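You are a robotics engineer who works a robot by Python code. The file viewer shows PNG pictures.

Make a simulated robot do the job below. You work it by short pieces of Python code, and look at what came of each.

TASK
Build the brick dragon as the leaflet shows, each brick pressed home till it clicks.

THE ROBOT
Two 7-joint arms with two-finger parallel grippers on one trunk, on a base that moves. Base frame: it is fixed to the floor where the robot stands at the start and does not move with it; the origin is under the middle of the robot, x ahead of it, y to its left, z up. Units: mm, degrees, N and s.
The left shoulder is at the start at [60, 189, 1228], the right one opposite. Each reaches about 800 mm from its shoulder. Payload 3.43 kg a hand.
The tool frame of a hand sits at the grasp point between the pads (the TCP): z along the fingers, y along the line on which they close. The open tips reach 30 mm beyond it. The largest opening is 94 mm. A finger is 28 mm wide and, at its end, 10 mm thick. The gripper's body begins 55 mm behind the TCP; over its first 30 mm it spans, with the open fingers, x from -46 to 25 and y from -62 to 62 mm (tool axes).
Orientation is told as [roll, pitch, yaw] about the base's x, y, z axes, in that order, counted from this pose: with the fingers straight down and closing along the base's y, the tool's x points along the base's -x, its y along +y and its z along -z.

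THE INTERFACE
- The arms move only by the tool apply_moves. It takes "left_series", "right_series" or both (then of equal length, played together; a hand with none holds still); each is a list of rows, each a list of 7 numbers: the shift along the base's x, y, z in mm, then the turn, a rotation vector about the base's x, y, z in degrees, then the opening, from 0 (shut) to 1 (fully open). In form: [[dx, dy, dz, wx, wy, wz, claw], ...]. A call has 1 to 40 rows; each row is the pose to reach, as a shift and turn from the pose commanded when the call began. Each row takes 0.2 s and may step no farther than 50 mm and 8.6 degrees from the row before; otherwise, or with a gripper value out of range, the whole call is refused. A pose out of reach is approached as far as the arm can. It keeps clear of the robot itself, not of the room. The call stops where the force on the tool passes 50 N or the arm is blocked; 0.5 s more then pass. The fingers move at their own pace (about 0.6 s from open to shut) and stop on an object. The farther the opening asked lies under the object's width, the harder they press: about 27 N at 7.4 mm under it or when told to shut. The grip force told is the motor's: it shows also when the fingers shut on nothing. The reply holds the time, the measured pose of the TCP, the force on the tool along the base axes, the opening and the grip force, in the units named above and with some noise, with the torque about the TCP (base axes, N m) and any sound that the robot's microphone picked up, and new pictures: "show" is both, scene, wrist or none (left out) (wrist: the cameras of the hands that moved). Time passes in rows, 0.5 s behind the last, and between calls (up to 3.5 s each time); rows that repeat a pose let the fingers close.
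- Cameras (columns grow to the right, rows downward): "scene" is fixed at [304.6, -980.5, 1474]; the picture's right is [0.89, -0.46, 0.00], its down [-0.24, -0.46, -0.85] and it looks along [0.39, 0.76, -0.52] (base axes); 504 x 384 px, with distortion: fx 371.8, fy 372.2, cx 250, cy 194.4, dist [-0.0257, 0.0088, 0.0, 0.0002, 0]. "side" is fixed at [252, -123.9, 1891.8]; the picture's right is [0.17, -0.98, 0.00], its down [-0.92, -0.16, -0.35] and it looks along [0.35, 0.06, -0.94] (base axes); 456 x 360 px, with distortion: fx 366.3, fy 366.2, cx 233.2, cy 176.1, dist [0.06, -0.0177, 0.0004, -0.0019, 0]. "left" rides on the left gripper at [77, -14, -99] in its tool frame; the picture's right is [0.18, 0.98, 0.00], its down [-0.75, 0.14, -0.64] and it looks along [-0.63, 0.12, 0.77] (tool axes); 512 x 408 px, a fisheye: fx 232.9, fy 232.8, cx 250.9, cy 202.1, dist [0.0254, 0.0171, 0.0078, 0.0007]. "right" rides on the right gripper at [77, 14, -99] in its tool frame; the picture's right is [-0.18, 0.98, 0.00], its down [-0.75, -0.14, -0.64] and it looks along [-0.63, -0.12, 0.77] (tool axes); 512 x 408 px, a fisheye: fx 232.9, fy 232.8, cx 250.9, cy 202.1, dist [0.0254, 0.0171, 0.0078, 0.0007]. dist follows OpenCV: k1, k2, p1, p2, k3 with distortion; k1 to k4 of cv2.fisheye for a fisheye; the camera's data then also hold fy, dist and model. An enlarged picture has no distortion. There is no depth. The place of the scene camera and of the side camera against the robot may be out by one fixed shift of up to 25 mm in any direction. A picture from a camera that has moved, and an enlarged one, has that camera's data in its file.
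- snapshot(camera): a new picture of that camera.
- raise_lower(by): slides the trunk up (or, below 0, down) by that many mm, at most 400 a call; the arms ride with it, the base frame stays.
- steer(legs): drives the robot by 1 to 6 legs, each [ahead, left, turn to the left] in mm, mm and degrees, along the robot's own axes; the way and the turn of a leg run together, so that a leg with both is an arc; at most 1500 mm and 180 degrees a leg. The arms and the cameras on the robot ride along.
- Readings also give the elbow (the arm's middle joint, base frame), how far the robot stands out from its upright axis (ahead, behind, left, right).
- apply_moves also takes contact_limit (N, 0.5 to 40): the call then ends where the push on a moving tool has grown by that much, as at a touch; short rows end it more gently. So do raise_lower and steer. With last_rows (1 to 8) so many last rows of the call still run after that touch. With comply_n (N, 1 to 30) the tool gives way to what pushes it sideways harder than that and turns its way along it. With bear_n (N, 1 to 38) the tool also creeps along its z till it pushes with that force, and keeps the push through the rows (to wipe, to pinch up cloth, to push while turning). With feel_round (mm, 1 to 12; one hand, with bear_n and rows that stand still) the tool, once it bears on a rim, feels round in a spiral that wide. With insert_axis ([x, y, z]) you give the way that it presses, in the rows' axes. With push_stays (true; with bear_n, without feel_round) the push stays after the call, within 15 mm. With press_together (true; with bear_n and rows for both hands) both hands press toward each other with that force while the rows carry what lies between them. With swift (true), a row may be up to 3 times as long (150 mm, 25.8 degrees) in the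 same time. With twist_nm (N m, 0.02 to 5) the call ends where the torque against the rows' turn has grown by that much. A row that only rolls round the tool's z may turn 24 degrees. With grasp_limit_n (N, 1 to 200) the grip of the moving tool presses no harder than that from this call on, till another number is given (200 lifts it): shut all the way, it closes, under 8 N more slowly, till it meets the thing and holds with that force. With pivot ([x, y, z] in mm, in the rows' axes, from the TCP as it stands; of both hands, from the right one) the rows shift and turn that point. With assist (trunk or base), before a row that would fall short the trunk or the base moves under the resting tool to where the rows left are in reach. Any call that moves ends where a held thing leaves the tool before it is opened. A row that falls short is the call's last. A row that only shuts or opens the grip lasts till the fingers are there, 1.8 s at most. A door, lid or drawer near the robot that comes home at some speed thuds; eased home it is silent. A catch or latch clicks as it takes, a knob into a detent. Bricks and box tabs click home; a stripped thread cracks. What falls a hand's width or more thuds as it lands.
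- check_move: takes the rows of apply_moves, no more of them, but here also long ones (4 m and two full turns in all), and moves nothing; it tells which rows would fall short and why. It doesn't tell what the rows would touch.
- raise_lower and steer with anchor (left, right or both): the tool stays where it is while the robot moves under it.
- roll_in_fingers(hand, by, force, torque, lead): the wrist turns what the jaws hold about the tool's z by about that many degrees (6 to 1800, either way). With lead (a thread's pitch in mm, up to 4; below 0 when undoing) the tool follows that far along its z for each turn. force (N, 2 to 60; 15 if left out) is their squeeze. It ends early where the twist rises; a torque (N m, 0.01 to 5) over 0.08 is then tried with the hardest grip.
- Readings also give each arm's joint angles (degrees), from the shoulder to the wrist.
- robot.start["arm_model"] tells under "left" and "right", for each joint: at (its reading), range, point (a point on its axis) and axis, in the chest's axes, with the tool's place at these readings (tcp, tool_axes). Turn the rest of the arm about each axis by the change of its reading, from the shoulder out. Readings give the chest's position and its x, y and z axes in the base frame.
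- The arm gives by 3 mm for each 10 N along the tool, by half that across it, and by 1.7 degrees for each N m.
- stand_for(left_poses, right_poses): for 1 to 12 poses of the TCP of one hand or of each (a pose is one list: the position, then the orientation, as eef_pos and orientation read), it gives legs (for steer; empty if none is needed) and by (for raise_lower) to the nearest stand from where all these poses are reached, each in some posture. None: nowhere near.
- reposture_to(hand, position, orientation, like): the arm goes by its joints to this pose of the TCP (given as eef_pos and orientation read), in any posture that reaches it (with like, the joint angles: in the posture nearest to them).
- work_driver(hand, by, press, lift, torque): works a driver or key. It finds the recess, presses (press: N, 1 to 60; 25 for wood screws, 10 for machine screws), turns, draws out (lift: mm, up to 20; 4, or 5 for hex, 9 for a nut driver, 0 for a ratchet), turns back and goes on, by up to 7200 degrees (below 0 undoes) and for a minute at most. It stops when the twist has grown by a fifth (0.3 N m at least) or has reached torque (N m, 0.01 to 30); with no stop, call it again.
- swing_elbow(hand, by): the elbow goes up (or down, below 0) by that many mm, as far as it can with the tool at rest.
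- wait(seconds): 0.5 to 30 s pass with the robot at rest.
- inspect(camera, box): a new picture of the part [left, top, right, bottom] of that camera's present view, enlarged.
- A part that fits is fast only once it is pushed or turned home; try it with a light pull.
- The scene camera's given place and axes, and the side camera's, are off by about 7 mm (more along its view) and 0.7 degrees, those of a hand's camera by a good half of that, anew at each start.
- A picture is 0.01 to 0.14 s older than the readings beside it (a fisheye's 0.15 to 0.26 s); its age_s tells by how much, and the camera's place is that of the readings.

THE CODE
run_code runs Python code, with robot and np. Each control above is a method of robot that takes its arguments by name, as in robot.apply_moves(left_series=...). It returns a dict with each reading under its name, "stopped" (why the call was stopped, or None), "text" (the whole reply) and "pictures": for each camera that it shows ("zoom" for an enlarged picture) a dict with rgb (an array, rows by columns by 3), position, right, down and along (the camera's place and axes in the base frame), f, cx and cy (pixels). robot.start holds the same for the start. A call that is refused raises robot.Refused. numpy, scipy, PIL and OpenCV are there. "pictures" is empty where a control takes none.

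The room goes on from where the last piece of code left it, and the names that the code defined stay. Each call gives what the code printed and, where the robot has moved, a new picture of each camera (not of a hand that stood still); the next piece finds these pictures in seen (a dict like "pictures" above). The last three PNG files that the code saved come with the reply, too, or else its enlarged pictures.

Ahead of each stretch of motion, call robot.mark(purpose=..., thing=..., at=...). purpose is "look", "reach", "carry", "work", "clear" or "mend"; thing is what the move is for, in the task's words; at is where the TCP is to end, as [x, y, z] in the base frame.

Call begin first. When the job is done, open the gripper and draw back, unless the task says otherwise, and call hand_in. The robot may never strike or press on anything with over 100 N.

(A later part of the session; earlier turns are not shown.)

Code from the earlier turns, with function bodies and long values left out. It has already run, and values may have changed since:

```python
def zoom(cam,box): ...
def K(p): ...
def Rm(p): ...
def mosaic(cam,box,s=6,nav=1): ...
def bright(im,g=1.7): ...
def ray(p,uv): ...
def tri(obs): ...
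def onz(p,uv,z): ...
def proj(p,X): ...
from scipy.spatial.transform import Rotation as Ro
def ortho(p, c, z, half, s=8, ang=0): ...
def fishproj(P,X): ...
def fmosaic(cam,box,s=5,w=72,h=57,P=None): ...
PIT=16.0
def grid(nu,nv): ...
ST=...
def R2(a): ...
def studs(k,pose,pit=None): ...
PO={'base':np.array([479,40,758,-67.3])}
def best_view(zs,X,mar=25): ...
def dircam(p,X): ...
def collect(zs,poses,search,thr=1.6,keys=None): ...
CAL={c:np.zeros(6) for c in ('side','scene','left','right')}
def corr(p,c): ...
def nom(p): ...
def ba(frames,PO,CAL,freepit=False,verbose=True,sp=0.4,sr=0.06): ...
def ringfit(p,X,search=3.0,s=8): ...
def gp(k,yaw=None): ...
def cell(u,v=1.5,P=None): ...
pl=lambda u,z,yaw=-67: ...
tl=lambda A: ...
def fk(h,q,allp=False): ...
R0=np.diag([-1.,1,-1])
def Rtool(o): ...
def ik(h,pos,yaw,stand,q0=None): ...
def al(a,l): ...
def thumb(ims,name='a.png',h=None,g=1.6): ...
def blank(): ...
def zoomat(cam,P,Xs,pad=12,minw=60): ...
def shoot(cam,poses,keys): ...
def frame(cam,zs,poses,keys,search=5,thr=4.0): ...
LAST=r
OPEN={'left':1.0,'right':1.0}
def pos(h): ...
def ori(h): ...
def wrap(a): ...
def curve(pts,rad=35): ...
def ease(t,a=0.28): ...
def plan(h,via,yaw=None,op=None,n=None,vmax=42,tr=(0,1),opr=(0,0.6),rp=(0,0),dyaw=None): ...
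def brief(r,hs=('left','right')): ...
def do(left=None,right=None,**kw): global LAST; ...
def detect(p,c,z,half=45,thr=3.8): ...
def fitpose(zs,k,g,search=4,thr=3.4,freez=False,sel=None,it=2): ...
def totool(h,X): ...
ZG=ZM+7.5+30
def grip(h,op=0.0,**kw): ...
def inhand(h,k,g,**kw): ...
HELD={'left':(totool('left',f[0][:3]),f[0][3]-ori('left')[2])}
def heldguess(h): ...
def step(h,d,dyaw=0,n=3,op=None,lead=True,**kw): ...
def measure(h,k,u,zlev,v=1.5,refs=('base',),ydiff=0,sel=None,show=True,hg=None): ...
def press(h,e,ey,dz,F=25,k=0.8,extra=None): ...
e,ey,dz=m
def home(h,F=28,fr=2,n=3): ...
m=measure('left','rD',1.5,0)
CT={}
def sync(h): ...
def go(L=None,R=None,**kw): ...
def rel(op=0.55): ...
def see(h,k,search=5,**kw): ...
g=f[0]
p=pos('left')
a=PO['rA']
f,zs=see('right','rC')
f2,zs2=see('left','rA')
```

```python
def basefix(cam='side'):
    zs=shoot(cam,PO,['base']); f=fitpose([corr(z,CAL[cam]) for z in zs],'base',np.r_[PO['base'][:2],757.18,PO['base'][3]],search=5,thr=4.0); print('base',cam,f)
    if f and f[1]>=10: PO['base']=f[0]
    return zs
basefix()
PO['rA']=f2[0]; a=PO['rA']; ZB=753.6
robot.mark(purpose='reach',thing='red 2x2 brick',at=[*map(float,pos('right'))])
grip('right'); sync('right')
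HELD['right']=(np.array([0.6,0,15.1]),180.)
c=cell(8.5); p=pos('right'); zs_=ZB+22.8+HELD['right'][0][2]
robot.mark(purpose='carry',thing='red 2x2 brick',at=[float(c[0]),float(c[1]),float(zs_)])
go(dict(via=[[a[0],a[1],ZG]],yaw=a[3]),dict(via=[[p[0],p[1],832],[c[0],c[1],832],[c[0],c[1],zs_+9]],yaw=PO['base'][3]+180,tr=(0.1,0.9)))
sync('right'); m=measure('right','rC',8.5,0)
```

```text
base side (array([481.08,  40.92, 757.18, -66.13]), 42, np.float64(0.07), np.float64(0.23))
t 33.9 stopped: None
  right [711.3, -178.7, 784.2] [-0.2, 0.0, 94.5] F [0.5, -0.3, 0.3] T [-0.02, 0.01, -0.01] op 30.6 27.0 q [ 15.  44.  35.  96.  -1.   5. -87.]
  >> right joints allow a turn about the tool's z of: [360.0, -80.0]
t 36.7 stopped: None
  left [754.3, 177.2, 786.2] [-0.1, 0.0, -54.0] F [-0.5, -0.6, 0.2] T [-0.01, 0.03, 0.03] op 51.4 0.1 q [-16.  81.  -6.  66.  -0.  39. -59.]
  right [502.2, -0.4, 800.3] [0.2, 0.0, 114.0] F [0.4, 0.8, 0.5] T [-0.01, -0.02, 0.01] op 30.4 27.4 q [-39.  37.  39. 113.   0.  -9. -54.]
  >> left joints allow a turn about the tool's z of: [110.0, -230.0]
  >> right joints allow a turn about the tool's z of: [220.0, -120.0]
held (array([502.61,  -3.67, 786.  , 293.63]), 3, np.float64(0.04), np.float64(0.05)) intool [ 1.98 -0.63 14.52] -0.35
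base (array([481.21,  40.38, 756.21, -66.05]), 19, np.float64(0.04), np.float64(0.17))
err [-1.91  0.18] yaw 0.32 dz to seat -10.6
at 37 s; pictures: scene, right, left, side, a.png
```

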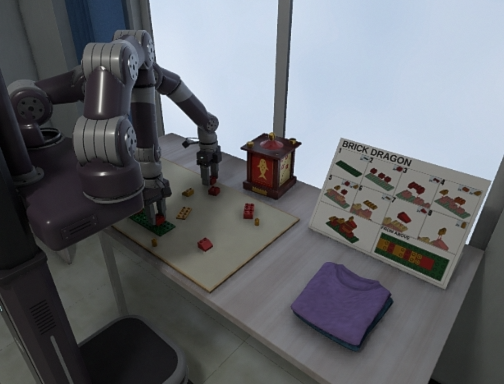

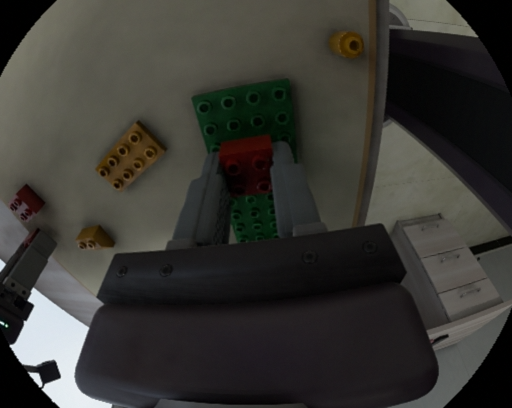

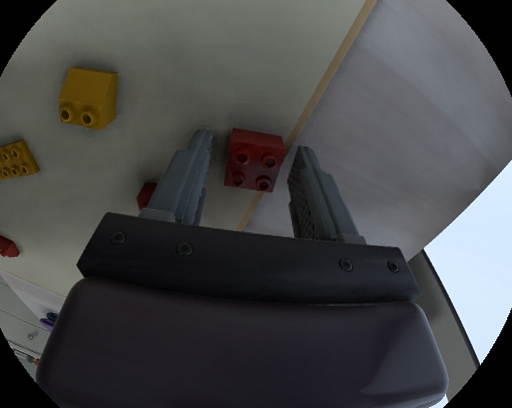

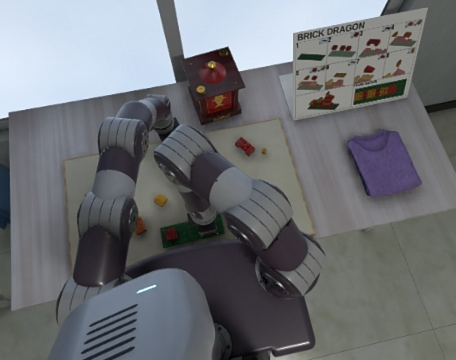

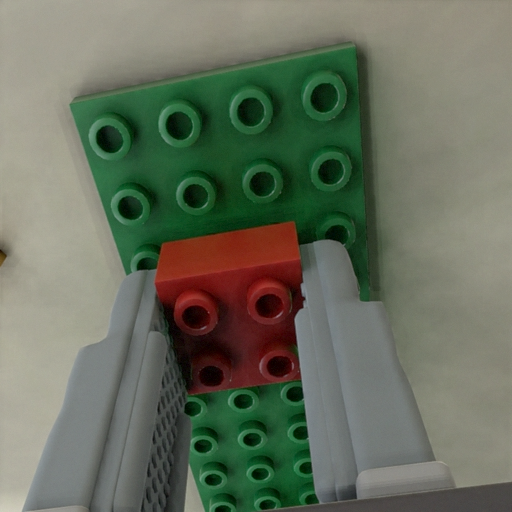

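```python
_zoom0=lambda cam,box: robot.inspect(camera=cam,box=[int(b) for b in box])['pictures']['zoom']
NAV=1
def zoom(cam,box):
    z=_zoom0(cam,box)
    if NAV>1:
        acc=z['rgb'].astype(np.float32)
        for i in range(NAV-1): acc+=_zoom0(cam,box)['rgb']
        z=dict(z); z['rgb']=acc/NAV
    return z
def inhand(h,k,g,**kw):
    global NAV
    NAV=4
    try: zs=shoot(h,{k:np.array(g)},[k])
    finally: NAV=1
    f=fitpose([corr(z,CAL[h]) for z in zs],k,g,thr=2.7,it=3,**kw)
    return f,zs
m=measure('right','rC',8.5,0,show=False)
e,ey,dz=m
step('right',[e[0],e[1],dz+4.8],ey,n=3); sync('right')
m=measure('right','rC',8.5,0,show=False); blank()
```

```text
held (array([502.6 ,  -3.82, 786.33, 293.71]), 4, np.float64(0.05), np.float64(0.05)) intool [ 2.12 -0.56 14.2 ] -0.26
base (array([481.21,  40.38, 756.2 , -66.05]), 19, np.float64(0.04), np.float64(0.18))
err [-1.9   0.34] yaw 0.23 dz to seat -10.92
t 37.6 stopped: None
  right [499.2, -1.6, 795.0] [0.2, 0.0, 114.0] F [0.3, -0.3, 0.0] T [0.02, -0.03, 0.01] op 30.4 25.6 q [-39.  38.  39. 112.   0. -10. -53.]
  >> right joints allow a turn about the tool's z of: [220.0, -120.0]
held (array([501.96,  -4.4 , 779.5 , 293.66]), 4, np.float64(0.05), np.float64(0.05)) intool [ 2.15 -0.56 14.15] -0.24
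base (array([483.71,  39.58, 755.38, -66.16]), 15, np.float64(0.02), np.float64(0.03))
err [1.15 0.08] yaw 0.17 dz to seat -4.92
at 38 s; pictures: scene, right, side, a.png
```

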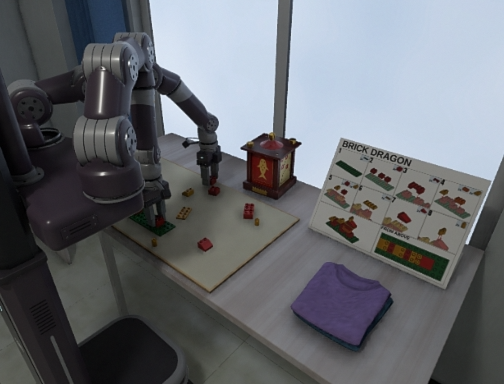

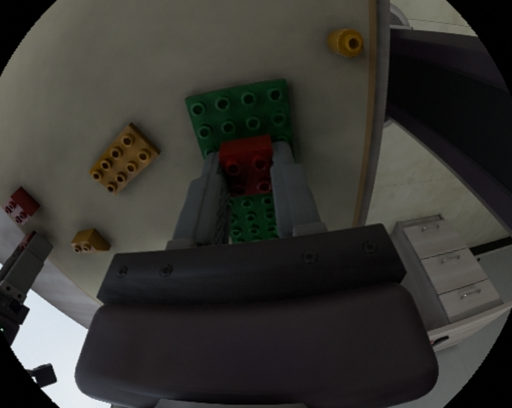

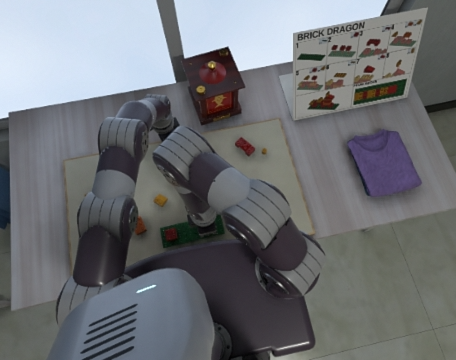

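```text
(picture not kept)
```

```python
r=robot.wait(seconds=0.5); LAST={**LAST,**r}; brief(r,['right']); sync('right')
m=measure('right','rC',8.5,0,show=False); blank()
```

```text
t 38.1 stopped: None
  right [499.1, -1.8, 795.0] [0.2, 0.0, 114.0] F [0.5, -0.4, 0.9] T [-0.05, 0.0, 0.0] op 30.4 27.4 q [-40.  38.  39. 112.   0. -10. -53.]
held (array([501.79,  -4.51, 779.41, 293.64]), 4, np.float64(0.04), np.float64(0.05)) intool [ 2.12 -0.57 14.2 ] -0.25
base (array([483.3 ,  39.98, 755.87, -66.14]), 15, np.float64(0.02), np.float64(0.04))
err [0.92 0.59] yaw 0.22 dz to seat -4.34
at 38 s; pictures: scene, side, a.png
```

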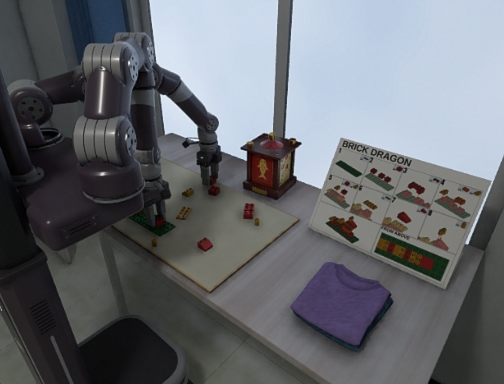

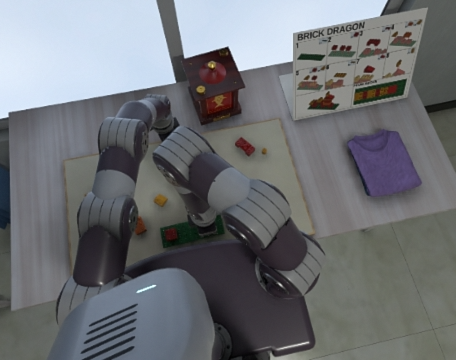

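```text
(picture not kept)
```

```python
def press(h,e,ey,dz,F=30,k=0.9):
    zs=[0,-0.4,-1.4]; z=-1.4
    while z>dz-F*0.3-4: z-=2.0; zs.append(z)
    rows=[[float(e[0]*k),float(e[1]*k),float(z),0,0,float(ey*k),OPEN[h]] for z in zs]
    return do(rows if h=='left' else None,rows if h=='right' else None,contact_limit=F)
e,ey,dz=m
robot.mark(purpose='work',thing='red 2x2 brick',at=[float(v) for v in pos('right')+[e[0],e[1],dz]])
r=press('right',e,ey,dz); sync('right')
m=measure('right','rC',8.5,0)
```

```text
t 40.8 stopped: stopped in row 11 (right hand): the force on the tool changed by as much as was asked; the commanded pose now lies on the row's line, as far along as the tool got
  right [500.0, -1.4, 791.0] [0.3, 0.2, 114.5] F [-0.1, 0.9, 0.8] T [0.01, 0.0, 0.04] op 30.4 26.9 q [-40.  39.  40. 112.   0. -10. -54.]
  >> right joints allow a turn about the tool's z of: [220.0, -120.0]
  >> heard: click
  >> stopped in row 11 (right hand): the force on the tool changed by as much as was asked; the commanded pose now lies on the row's line, as far along as the tool got
held (array([500.04,  -4.06, 775.54, 294.3 ]), 4, np.float64(0.03), np.float64(0.04)) intool [ 1.97 -0.61 14.32] -0.13
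base (array([480.58,  39.58, 756.42, -65.9 ]), 16, np.float64(0.03), np.float64(0.12))
err [ 0.14 -0.18] yaw -0.2 dz to seat 0.09
at 41 s; pictures: scene, right, side, a.png
```

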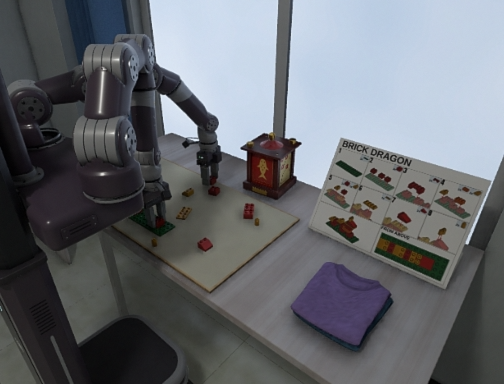

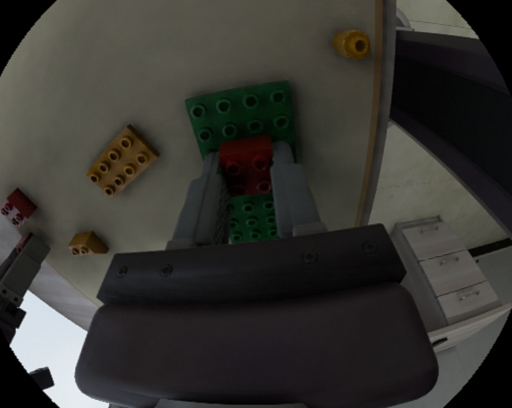

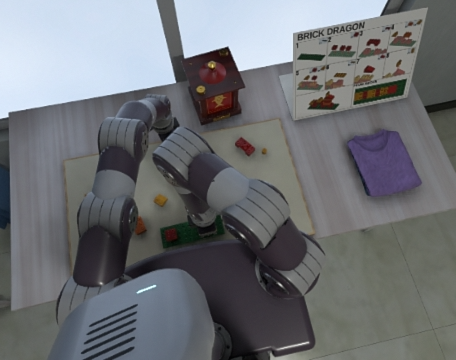

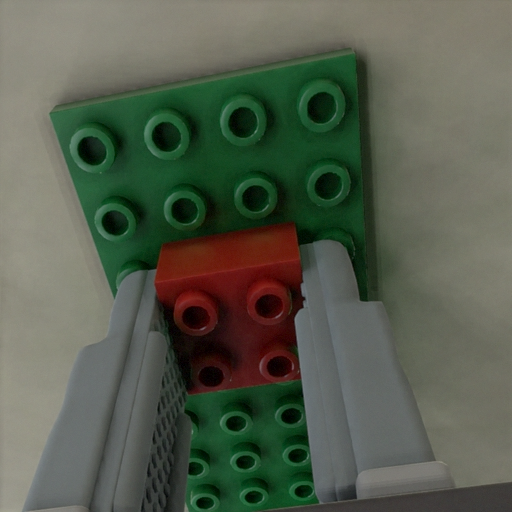

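```python
def plan(h,via,yaw=None,op=None,n=None,vmax=42,tr=(0,1),opr=(0,0.6),rp=(0,0),dyaw=None):
    p0=pos(h);o0=ori(h); C_,s=curve([p0]+list(via)); 
    dy=dyaw if dyaw is not None else (0 if yaw is None else wrap(yaw-o0[2]))
    need=max(int(np.ceil(max(s[-1]/vmax/0.72,abs(dy)/8.2/0.8/(tr[1]-tr[0]))))+1,3)
    n=max(n or 0,need); t=np.minimum(np.arange(1,n+1)/(n-0.75),1); e=ease(t)
    Pp=np.stack([np.interp(e*s[-1],s,C_[:,i]) for i in range(3)],1)-p0
    w=ease(np.clip((t-tr[0])/(tr[1]-tr[0]),0,1),0.2); rows=[]
    op=OPEN[h] if op is None else op; wo=np.clip((t-opr[0])/(opr[1]-opr[0]),0,1)
    Rs=Ro.from_euler('xyz',o0,degrees=True)
    for i in range(n):
        tg=[o0[0]+(rp[0]-o0[0])*w[i],o0[1]+(rp[1]-o0[1])*w[i],o0[2]+dy*w[i]]
        rv=np.degrees((Ro.from_euler('xyz',tg,degrees=True)*Rs.inv()).as_rotvec())
        rows.append([*map(float,Pp[i]),*map(float,rv),float(OPEN[h]+(op-OPEN[h])*wo[i])])
    return rows
def step(h,d,dyaw=0,op=None,**kw):
    op=OPEN[h] if op is None else op
    rows=[[float(d[0]*w),float(d[1]*w),float(d[2]*t),0,0,float(dyaw*w),op] for w,t in((0.8,0.45),(1,0.93),(1,1))]
    return do(rows if h=='left' else None,rows if h=='right' else None,**kw)
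f,_=see('left','rA'); print(totool('left',f[0][:3])); HELD['left']=(totool('left',f[0][:3])*[1,0,1],0.)
PO['base']=np.array([481.0,40.7,757.18,-65.9])
robot.mark(purpose='clear',thing='red 2x2 brick',at=[*map(float,pos('right')+[0,0,50])])
do([[0,0,0,0,0,0,0.0]],[[0,0,0,0,0,0,0.55]]); sync('left');sync('right')
a=PO['arch']; p=pos('left'); q=pos('right'); c=cell(5.5); zs_=ZB+22.8+HELD['left'][0][2]
robot.mark(purpose='carry',thing='red 2x2 brick',at=[float(c[0]),float(c[1]),float(zs_)])
go(dict(via=[[p[0],p[1],838],[600,160,838],[c[0],c[1],838],[c[0],c[1],zs_+9]],yaw=PO['base'][3],tr=(0.1,0.9)),
   dict(via=[[q[0],q[1],842],[590,-85,842],[a[0],a[1],ZG+40]],yaw=a[3]+180,tr=(0.2,1)))
sync('left'); m=measure('left','rA',5.5,0)
```

```text
rA (array([756.63, 177.51, 769.97, -54.51]), 4, np.float64(0.05), np.float64(0.07)) was [754.78 177.99 769.97 -54.29]
[-1.05  0.25 16.91]
t 41.9 stopped: None
  left [755.5, 178.2, 786.5] [-0.2, 0.1, -54.0] F [-0.8, -0.3, -0.2] T [0.03, 0.0, -0.01] op 30.4 27.0 q [-17.  81.  -6.  66.   0.  39. -59.]
  right [500.0, -1.5, 791.4] [-0.2, -0.2, 114.5] F [-0.2, -0.1, 0.6] T [-0.01, 0.0, -0.02] op 51.5 0.0 q [-39.  39.  40. 112.   0. -11. -54.]
  >> left joints allow a turn about the tool's z of: [110.0, -230.0]
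  >> right joints allow a turn about the tool's z of: [220.0, -120.0]
t 45.0 stopped: None
  left [479.9, 40.5, 803.6] [0.0, 0.1, -65.8] F [0.7, -0.4, 0.0] T [0.01, 0.01, -0.04] op 30.4 26.9 q [-42.  47.  22. 123.   1. -12. -46.]
  right [793.0, -71.6, 824.3] [0.2, 0.1, 57.9] F [0.5, 0.3, -0.2] T [0.0, 0.02, 0.01] op 51.5 0.1 q [  2.  53.  20.  81.   0.  26. -39.]
  >> left joints allow a turn about the tool's z of: [120.0, -210.0]
  >> right joints allow a turn about the tool's z of: [210.0, -130.0]
code12:7: RuntimeWarning: invalid value encountered in log
  g=np.log(o.sum(2)+25)
held (array([481.15,  39.7 , 785.75, -66.02]), 3, np.float64(0.01), np.float64(0.01)) intool [-1.51  0.05 16.28] -0.11
base (array([480.76,  41.64, 756.37, -65.86]), 18, np.float64(0.03), np.float64(0.13))
err [-0.39  1.94] yaw 0.16 dz to seat -10.18
at 45 s; pictures: scene, right, left, side, a.png
```

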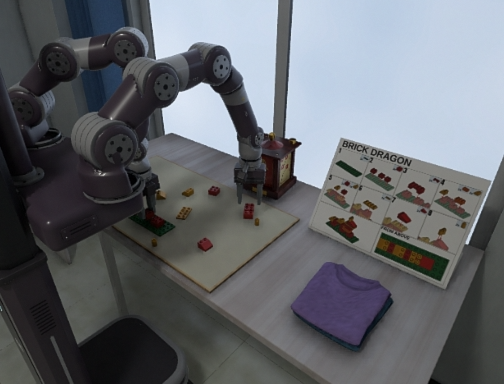

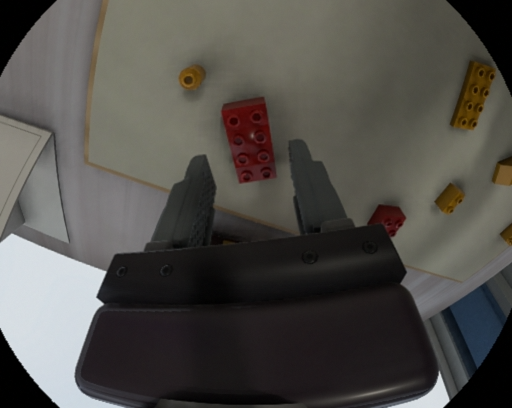

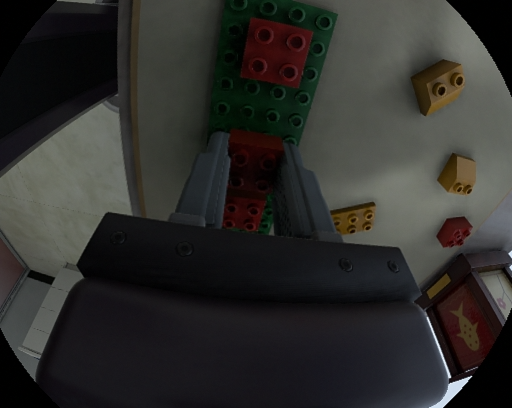

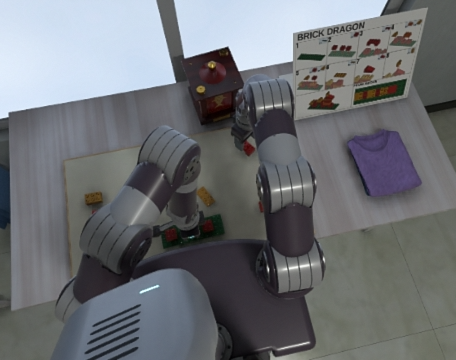

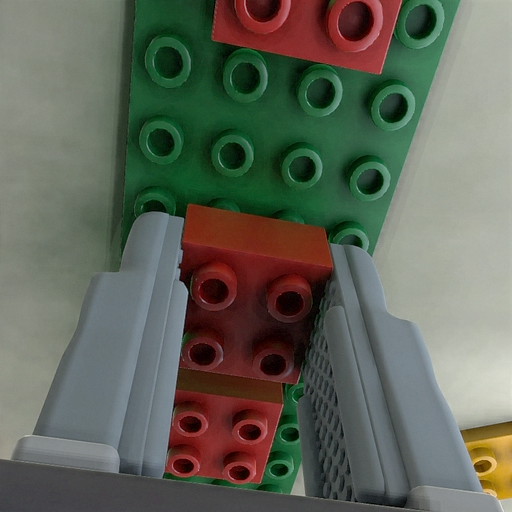

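```python
_ortho=ortho
def ortho(*a,**k): return np.clip(_ortho(*a,**k),0,255)
m=measure('left','rA',5.5,0,show=False); e,ey,dz=m
step('left',[e[0],e[1],dz+4.8],ey); sync('left')
m=measure('left','rA',5.5,0,show=False); e,ey,dz=m
if np.linalg.norm(e)<1.6:
    robot.mark(purpose='work',thing='red 2x2 brick',at=[float(v) for v in pos('left')+[e[0],e[1],dz]])
    r=press('left',e,ey,dz); sync('left'); m=measure('left','rA',5.5,0,show=False)
blank()
```

```text
held (array([481.18,  39.64, 785.62, -66.01]), 4, np.float64(0.02), np.float64(0.02)) intool [-1.57  0.06 16.4 ] -0.09
base (array([480.76,  41.64, 756.37, -65.86]), 18, np.float64(0.03), np.float64(0.12))
err [-0.42  2.  ] yaw 0.14 dz to seat -10.05
t 46.0 stopped: None
  left [480.3, 43.1, 796.2] [0.0, 0.1, -65.8] F [-0.3, 0.6, 0.1] T [-0.05, 0.01, -0.02] op 30.4 27.1 q [-42.  48.  22. 122.   1. -12. -46.]
  >> left joints allow a turn about the tool's z of: [120.0, -210.0]
held (array([481.71,  41.9 , 781.16, -66.01]), 4, np.float64(0.01), np.float64(0.01)) intool [-1.59  0.07 16.42] -0.07
base (array([481.16,  41.67, 756.47, -65.86]), 18, np.float64(0.04), np.float64(0.1))
err [-0.55 -0.22] yaw 0.15 dz to seat -5.49
t 48.3 stopped: stopped in row 9 (left hand): the force on the tool changed by as much as was asked; the commanded pose now lies on the row's line, as far along as the tool got
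  left [480.9, 42.6, 796.1] [-0.1, 0.0, -65.4] F [0.2, 0.7, 0.2] T [0.02, 0.04, 0.02] op 30.4 26.9 q [-42.  48.  22. 122.   0. -12. -45.]
  >> left joints allow a turn about the tool's z of: [120.0, -210.0]
  >> stopped in row 9 (left hand): the force on the tool changed by as much as was asked; the commanded pose now lies on the row's line, as far along as the tool got
held (array([480.38,  41.9 , 780.7 , -65.35]), 4, np.float64(0.06), np.float64(0.07)) intool [-1.09  0.   15.56] 0.15
base (array([479.45,  41.01, 757.28, -65.81]), 18, np.float64(0.06), np.float64(0.11))
err [-0.92 -0.89] yaw -0.46 dz to seat -4.22
at 48 s; pictures: scene, left, side, a.png
```

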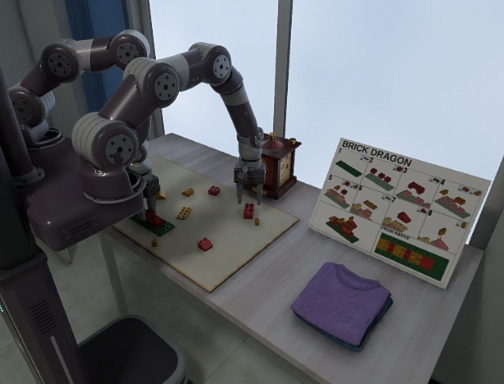

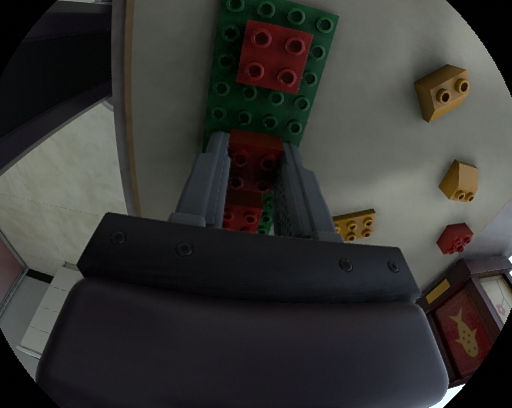

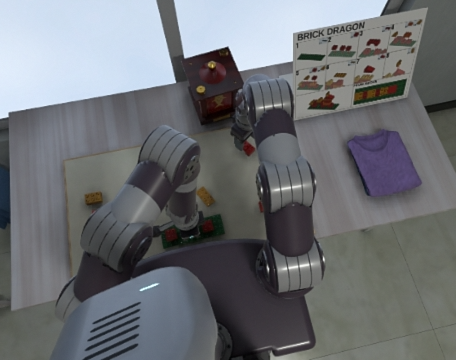

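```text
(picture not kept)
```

```python
e,ey,dz=m
step('left',[e[0]-0.2,e[1]-0.1,0],ey); sync('left')
m=measure('left','rA',5.5,0,show=False); e,ey,dz=m
def press0(h,dz,F=30,e=(0,0),ey=0):
    zs=[-0.8]; z=-0.8
    while z>dz-F*0.3-4: z-=2.0; zs.append(z)
    rows=[[float(e[0]),float(e[1]),float(z),0,0,float(ey),OPEN[h]] for z in zs]
    return do(rows if h=='left' else None,rows if h=='right' else None,contact_limit=F)
if np.linalg.norm(e)<0.6:
    r=press0('left',dz); sync('left'); m=measure('left','rA',5.5,0,show=False)
blank()
```

```text
t 49.1 stopped: None
  left [478.1, 42.4, 797.1] [-0.2, 0.1, -65.8] F [-0.5, 0.3, -0.1] T [0.0, -0.02, -0.02] op 30.4 27.4 q [-42.  48.  22. 122.   0. -12. -45.]
  >> left joints allow a turn about the tool's z of: [120.0, -210.0]
held (array([480.22,  41.45, 780.32, -65.87]), 4, np.float64(0.06), np.float64(0.07)) intool [-1.11  0.02 15.57] 0.14
base (array([480.65,  41.65, 756.85, -65.4 ]), 18, np.float64(0.04), np.float64(0.18))
err [0.43 0.2 ] yaw 0.47 dz to seat -4.27
t 51.4 stopped: stopped in row 9 (left hand): the force on the tool changed by as much as was asked; the commanded pose now lies on the row's line, as far along as the tool got
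  left [480.3, 41.8, 791.5] [-0.2, 0.2, -65.8] F [0.8, -0.5, 2.9] T [0.0, 0.01, 0.0] op 30.4 26.9 q [-42.  49.  23. 121.   0. -13. -46.]
  >> left joints allow a turn about the tool's z of: [120.0, -210.0]
  >> heard: click
  >> stopped in row 9 (left hand): the force on the tool changed by as much as was asked; the commanded pose now lies on the row's line, as far along as the tool got
held (array([481.3 ,  40.1 , 776.26, -65.84]), 4, np.float64(0.04), np.float64(0.05)) intool [-1.27  0.   15.54] 0.15
base (array([481.26,  40.19, 757.14, -65.68]), 17, np.float64(0.04), np.float64(0.26))
err [-0.04  0.08] yaw 0.16 dz to seat 0.09
at 51 s; pictures: scene, left, side, a.png
```

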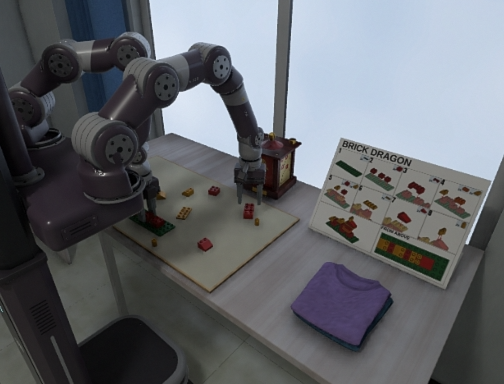

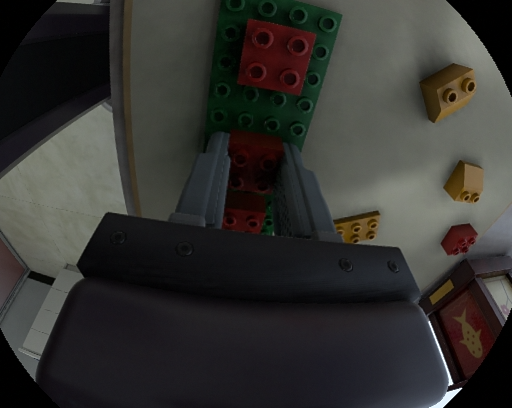

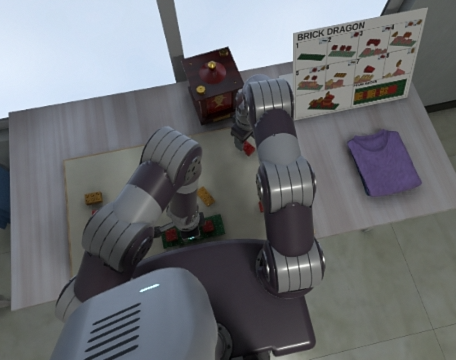

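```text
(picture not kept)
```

```python
f,zs=see('right','arch'); PO['arch']=f[0]; a=f[0]; p=pos('left')
robot.mark(purpose='reach',thing='red arch brick',at=[float(a[0]),float(a[1]),ZG])
go(dict(pre=rel(),via=[[p[0],p[1],845],[450,268,845]],yaw=PO['org'][3],tr=(0.25,1)),dict(via=[[a[0],a[1],ZG+20],[a[0],a[1],ZG]],yaw=a[3]+180))
f,zs=see('right','arch'); print(totool('right',f[0][:3])); basefix(); thumb(zs+[zoom('scene',[225,180,275,230])],h=400)
```

```text
arch (array([ 791.26,  -71.28,  769.97, -122.12]), 8, np.float64(0.17), np.float64(0.2)) was [ 789.88  -71.89  769.97 -122.1 ]
t 55.9 stopped: None
  left [446.5, 269.4, 843.6] [0.2, -0.2, -142.0] F [0.0, 0.1, 0.1] T [0.01, 0.0, -0.02] op 51.6 0.1 q [  12.   35.   26.  126.   -2.   -7. -174.]
  right [789.2, -70.6, 784.7] [-0.1, 0.1, 58.0] F [0.1, 1.0, -1.1] T [0.03, -0.02, 0.01] op 51.5 0.0 q [  2.  58.  21.  78.  -0.  23. -38.]
  >> left joints allow a turn about the tool's z of: [160.0, -360.0]
  >> right joints allow a turn about the tool's z of: [210.0, -130.0]
arch (array([ 791.  ,  -72.35,  769.97, -122.09]), 8, np.float64(0.03), np.float64(0.09)) was [ 791.26  -71.28  769.97 -122.12]
[ 0.78 -1.13 14.33]
base side (array([479.39,  39.87, 757.18, -65.83]), 29, np.float64(0.08), np.float64(0.25))
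at 56 s; pictures: scene, right, left, side, a.png
```

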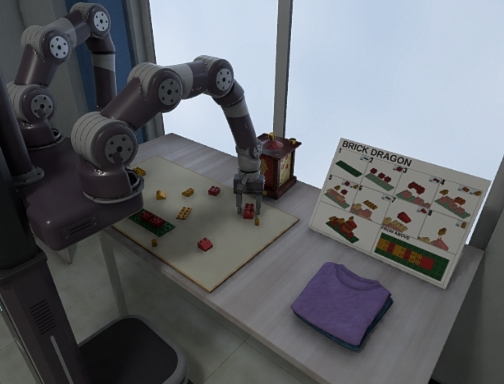

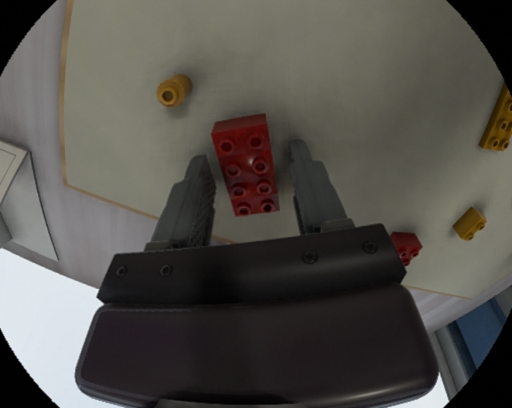

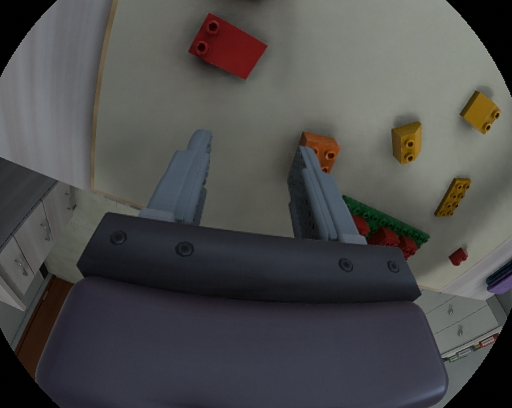

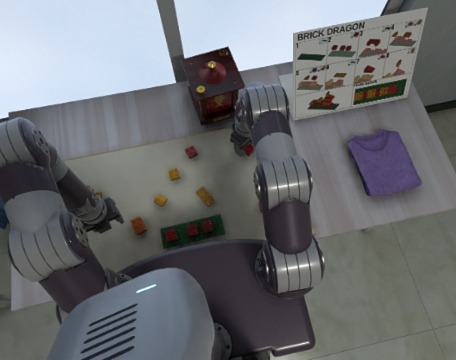

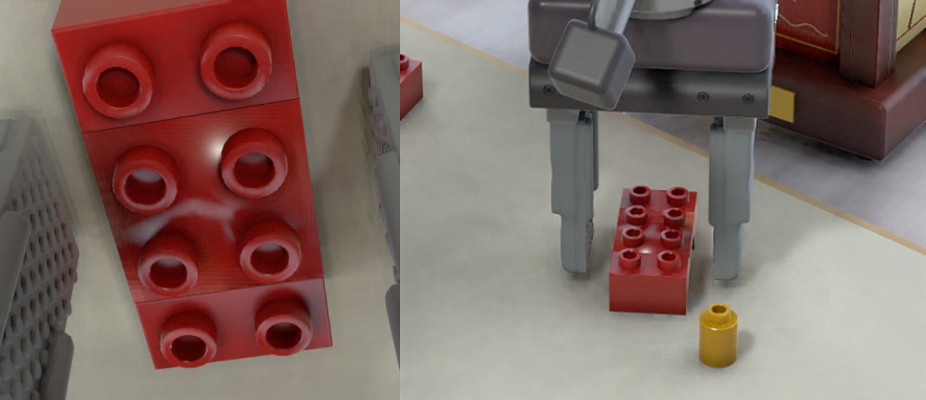

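```python
def studs(k,pose,pit=None):
    S=ST[k]; xy=S[:,:2]*(pit or PIT)@R2(pose[3]).T+pose[:2]
    return np.c_[xy,pose[2]+(S[:,2] if S.shape[1]>2 else np.zeros(len(S)))]
TOP={(i,j):0.0 for i in range(12) for j in range(4)}
def placed(cols,z,studcols=None,rows=(1,2)):
    for i in cols:
        for j in rows:
            if studcols is None or i in studcols: TOP[(i,j)]=z
            else: TOP.pop((i,j),None)
    ST['base']=np.array([[i-5.5,j-1.5,z_] for (i,j),z_ in sorted(TOP.items())])
placed([1,2],19.2);placed([5,6],19.2);placed([8,9],19.2)
basefix()
grip('right'); sync('right')
HELD['right']=(np.array([0.9,-0.6,14.3]),180.)
c=cell(3.5); p=pos('right'); zs_=ZB+19.2+22.8+HELD['right'][0][2]
robot.mark(purpose='carry',thing='red arch brick',at=[float(c[0]),float(c[1]),float(zs_)])
go(None,dict(via=[[p[0],p[1],850],[c[0],c[1],850],[c[0],c[1],zs_+9]],yaw=PO['base'][3]+180,tr=(0.1,0.9)))
sync('right'); m=measure('right','arch',3.5,19.2)
```

```text
base side (array([479.4 ,  39.89, 757.18, -65.83]), 41, np.float64(0.11), np.float64(5.2))
t 56.5 stopped: None
  right [788.8, -71.1, 785.0] [-0.1, 0.2, 57.9] F [0.2, 0.4, 0.1] T [0.01, 0.01, -0.04] op 31.0 27.5 q [  2.  58.  21.  78.  -0.  23. -38.]
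  >> right joints allow a turn about the tool's z of: [210.0, -130.0]
t 60.6 stopped: None
  right [464.4, 68.1, 820.1] [0.4, 0.0, 114.1] F [0.2, 0.0, -0.2] T [0.01, 0.01, 0.0] op 31.0 27.1 q [-51.  35.  38. 105.   7.   3. -48.]
  >> right joints allow a turn about the tool's z of: [360.0, -290.0]
held (array([465.86,  67.49, 805.42, 294.01]), 8, np.float64(0.06), np.float64(0.1)) intool [ 0.85 -0.63 13.85] -0.06
base (array([480.54,  38.58, 757.84, -65.79]), 23, np.float64(0.04), np.float64(6.03))
err [1.55 0.28] yaw 0.2 dz to seat -9.18
at 61 s; pictures: scene, right, side, a.png
```

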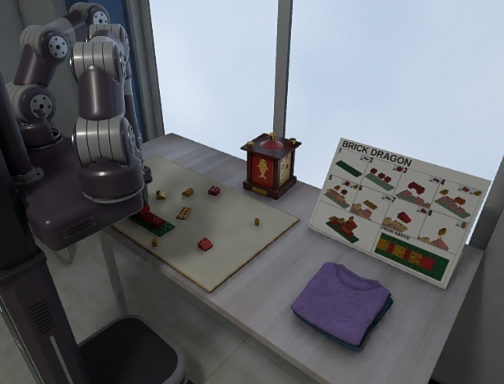

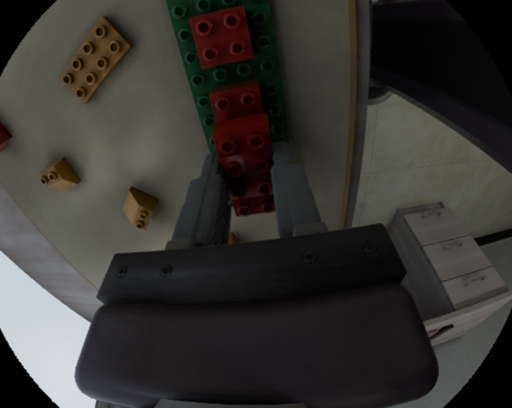

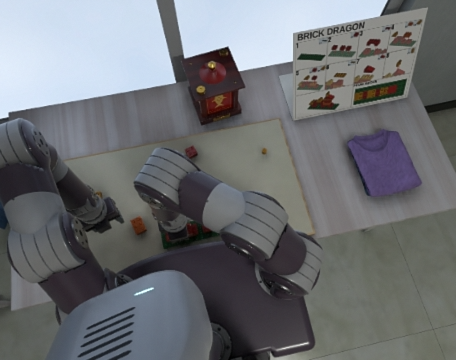

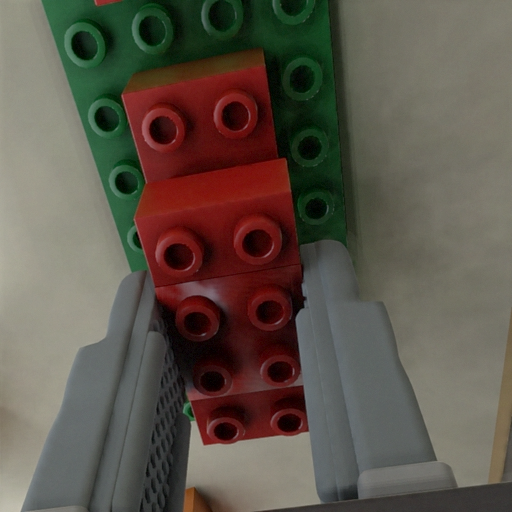

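```python
BIAS={'left':np.array([-0.5,-0.2]),'right':np.array([0.2,0.1])}
def seat(h,k,u,zlev,m,thing,F=30,tol=0.65,meas=None,**kw):
    meas=meas or (lambda: measure(h,k,u,zlev,show=False,**kw))
    e,ey,dz=m
    step(h,[*(e+BIAS[h]),dz+4.6],ey); sync(h); e,ey,dz=m=meas()
    for i in range(2):
        if np.linalg.norm(e+0.6*BIAS[h])<tol and abs(ey)<0.7: break
        if np.linalg.norm(e)>3: return m
        step(h,[*(0.9*e+0.4*BIAS[h]),0],0.7*ey); sync(h); e,ey,dz=m=meas()
    robot.mark(purpose='work',thing=thing,at=[float(v) for v in pos(h)+[0,0,dz]])
    r=press0(h,dz,F); sync(h); return meas()
m=seat('right','arch',3.5,19.2,m,'red arch brick'); thumb([zoom('right',[180,70,330,240])],h=400)
```

```text
t 61.3 stopped: None
  right [468.3, 68.5, 814.8] [0.4, 0.0, 114.1] F [0.5, 0.6, 0.2] T [-0.05, -0.01, 0.01] op 31.0 27.3 q [-51.  36.  38. 104.   7.   3. -49.]
  >> right joints allow a turn about the tool's z of: [360.0, -290.0]
held (array([467.84,  66.57, 801.64, 293.99]), 8, np.float64(0.05), np.float64(0.09)) intool [ 0.76 -0.67 14.05] -0.07
base (array([480.65,  38.05, 756.76, -65.85]), 23, np.float64(0.05), np.float64(6.15))
err [-0.27  0.68] yaw 0.16 dz to seat -6.48
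t 62.0 stopped: None
  right [468.0, 70.1, 814.5] [0.0, -0.3, 114.6] F [-0.3, -0.5, 0.5] T [0.03, -0.04, 0.0] op 31.0 26.8 q [-51.  35.  38. 104.   7.   2. -49.]
  >> right joints allow a turn about the tool's z of: [360.0, -290.0]
held (array([467.96,  69.05, 801.5 , 294.48]), 8, np.float64(0.07), np.float64(0.12)) intool [ 0.96 -0.63 13.71] -0.06
base (array([480.05,  40.36, 758.12, -65.69]), 23, np.float64(0.06), np.float64(6.22))
err [-1.08  0.47] yaw -0.17 dz to seat -4.99
t 62.7 stopped: None
  right [467.7, 71.4, 815.6] [0.1, -0.3, 114.6] F [-0.3, 0.1, -0.7] T [0.01, 0.01, -0.03] op 31.0 27.1 q [-51.  35.  38. 104.   7.   2. -49.]
  >> right joints allow a turn about the tool's z of: [360.0, -290.0]
held (array([467.74,  69.02, 801.61, 294.48]), 8, np.float64(0.07), np.float64(0.13)) intool [ 0.94 -0.63 13.77] -0.07
base (array([480.82,  39.49, 757.89, -65.84]), 23, np.float64(0.05), np.float64(6.16))
err [-0.02 -0.33] yaw -0.32 dz to seat -5.32
t 65.0 stopped: stopped in row 9 (right hand): the force on the tool changed by as much as was asked; the commanded pose now lies on the row's line, as far along as the tool got
  right [467.9, 71.2, 809.6] [0.1, -0.3, 114.5] F [0.3, 0.3, 3.0] T [-0.03, -0.02, -0.01] op 31.0 26.9 q [-51.  36.  39. 102.   8.   2. -49.]
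  >> right joints allow a turn about the tool's z of: [360.0, -290.0]
  >> heard: click
  >> stopped in row 9 (right hand): the force on the tool changed by as much as was asked; the commanded pose now lies on the row's line, as far along as the tool got
held (array([467.6 ,  69.83, 795.08, 294.46]), 8, np.float64(0.04), np.float64(0.13)) intool [ 0.57 -0.67 13.93] 0.02
base (array([480.87,  40.55, 756.91, -65.55]), 24, np.float64(0.07), np.float64(17.93))
err [ 0.02 -0.15] yaw -0.01 dz to seat 0.23
at 65 s; pictures: scene, right, side, a.png
```

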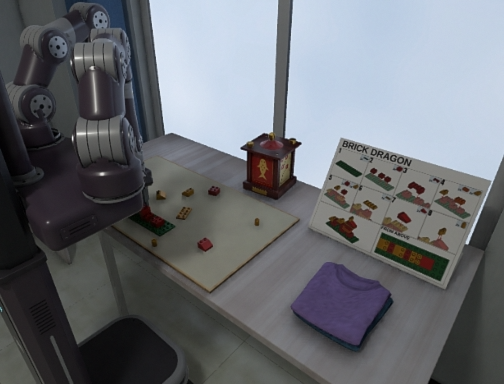

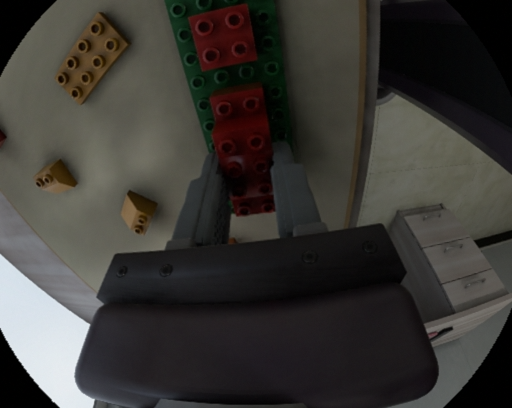

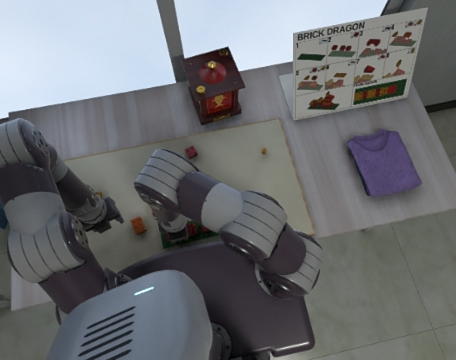

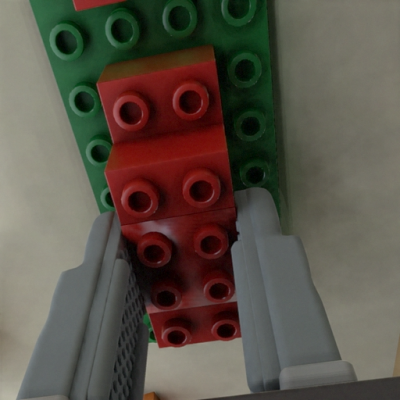

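```python
def step(h,d,dyaw=0,op=None,**kw):
    op=OPEN[h] if op is None else op
    rows=[[float(d[0]*w),float(d[1]*w),float(d[2]*t),0,0,float(dyaw*w),op] for w,t in((1,0.7),(1,1),(1,1),(1,1))]
    return do(rows if h=='left' else None,rows if h=='right' else None,**kw)
placed([2,3,4,5],38.4)
zs=shoot('side',PO,['org']); f=fitpose([corr(z,CAL['side']) for z in zs],'org',PO['org']); print(f,PO['org'])
a=PO['org']; q=pos('right'); h2=PO['h2']; sync('left')
robot.mark(purpose='reach',thing='orange 2x3 brick',at=[float(a[0]),float(a[1]),ZG])
go(dict(via=[[a[0],a[1],ZG+45],[a[0],a[1],ZG+22]],yaw=a[3]),dict(pre=rel(),via=[[q[0],q[1],868],[h2[0],h2[1],850],[h2[0],h2[1],ZG+35]],yaw=100,op=0.42,tr=(0.2,1),opr=(0.4,0.9)))
f,zs=see('left','org'); a=f[0]
if f[1]>=4 and np.linalg.norm(a[:2]-PO['org'][:2])<5:
    PO['org']=a
    go(dict(via=[[a[0],a[1],ZG+10],[a[0],a[1],ZG]],yaw=a[3],n=4))
    f,zs=see('left','org'); print(totool('left',f[0][:3]))
basefix(); thumb(zs,h=300)
```

```text
(array([ 466.39,  205.49,  769.97, -142.29]), 6, np.float64(0.03), np.float64(0.04)) [ 466.2   205.45  769.97 -142.3 ]
t 69.9 stopped: None
  left [465.1, 205.3, 806.8] [-0.2, 0.0, -141.9] F [-0.6, 0.0, 0.5] T [-0.02, -0.01, -0.02] op 51.6 0.0 q [  -4.   38.   35.  119.    1.  -12. -161.]
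  right [785.7, -138.3, 820.7] [0.0, 0.3, 100.1] F [0.8, -0.2, -0.2] T [-0.02, -0.01, -0.01] op 39.6 0.1 q [ 10.  49.  23.  87.  -1.  22. -88.]
  >> left joints allow a turn about the tool's z of: [10.0, -360.0]
  >> right joints allow a turn about the tool's z of: [260.0, -80.0]
org (array([ 467.88,  206.5 ,  769.97, -142.17]), 6, np.float64(0.15), np.float64(0.21)) was [ 466.2   205.45  769.97 -142.3 ]
t 71.0 stopped: None
  left [467.2, 205.9, 786.1] [-0.2, 0.0, -141.9] F [0.1, -0.2, -0.3] T [0.01, 0.01, 0.04] op 51.6 0.1 q [  -4.   42.   36.  116.    1.  -14. -161.]
  >> left joints allow a turn about the tool's z of: [10.0, -360.0]
org (array([ 466.1 ,  205.07,  769.97, -142.19]), 6, np.float64(0.07), np.float64(0.17)) was [ 467.88  206.5   769.97 -142.17]
[-0.26 -0.37 16.64]
base side (array([480.05,  41.43, 757.18, -65.6 ]), 33, np.float64(0.19), np.float64(10.56))
at 71 s; pictures: scene, right, left, side, a.png
```

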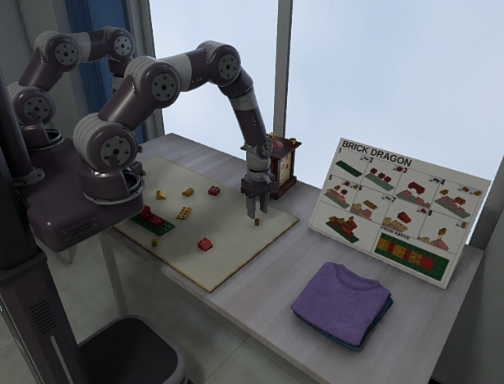

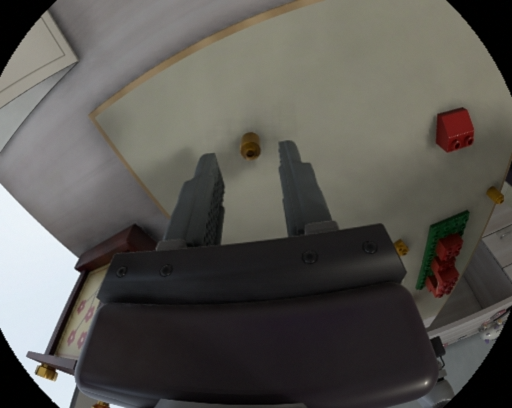

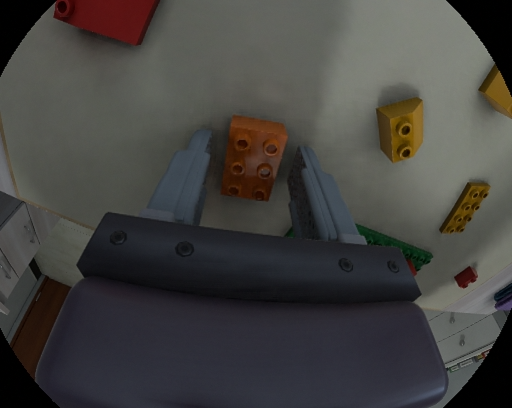

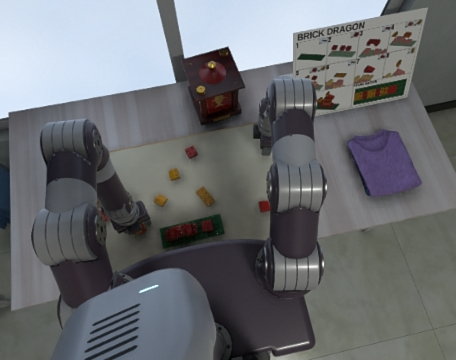

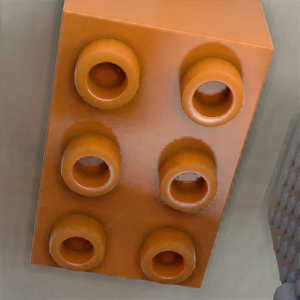

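```python
grip('left'); sync('left')
HELD['left']=(np.array([-0.3,0,16.5]),0.)
c=cell(7+4/16); p=pos('left'); zs_=ZB+19.2+22.8+HELD['left'][0][2]
robot.mark(purpose='carry',thing='orange 2x3 brick',at=[*map(float,cell(7)),float(zs_)])
def curve(pts,rad=30):
    pts=[np.array(p,float) for p in pts]; out=[pts[0]]
    for i in range(1,len(pts)-1):
        a,b,c=pts[i-1],pts[i],pts[i+1]; la,lc=np.linalg.norm(a-b),np.linalg.norm(c-b)
        if la<1e-6 or lc<1e-6: continue
        p0=b+(a-b)/la*min(rad,la*(0.5 if i>1 else 0.7)); p2=b+(c-b)/lc*min(rad,lc*(0.5 if i<len(pts)-2 else 0.5))
        for t in np.linspace(0,1,12): out.append((1-t)**2*p0+2*t*(1-t)*b+t*t*p2)
    out.append(pts[-1]); out=np.array(out); s=np.r_[0,np.cumsum(np.linalg.norm(np.diff(out,axis=0),axis=1))]
    return out,s
go(dict(via=[[p[0],p[1],866],[c[0],c[1],866],[c[0],c[1],zs_+9]],yaw=PO['base'][3],tr=(0.08,0.75),post=[0.0]))
sync('left'); m=measure('left','org',7,19.2)
```

```text
t 71.5 stopped: None
  left [465.7, 205.6, 787.6] [-0.3, -0.2, -142.3] F [-0.9, -0.8, 0.0] T [-0.01, -0.01, -0.01] op 30.4 27.0 q [  -4.   42.   36.  116.    1.  -14. -161.]
  >> left joints allow a turn about the tool's z of: [10.0, -360.0]
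t 76.2 stopped: None
  left [490.9, 16.8, 820.3] [-0.3, 0.4, -65.5] F [0.5, 0.0, -0.5] T [0.0, 0.02, 0.05] op 30.4 26.3 q [-46.  31.  43. 106.   8.  -0. -49.]
  >> left joints allow a turn about the tool's z of: [290.0, -210.0]
held (array([489.82,  14.87, 804.52, -65.66]), 6, np.float64(0.04), np.float64(0.06)) intool [-0.57  0.02 16.23] 0.09
base (array([478.03,  41.37, 756.72, -65.64]), 19, np.float64(0.12), np.float64(12.54))
err [-1.88  4.63] yaw 0.03 dz to seat -9.4
at 76 s; pictures: scene, left, side, a.png
```

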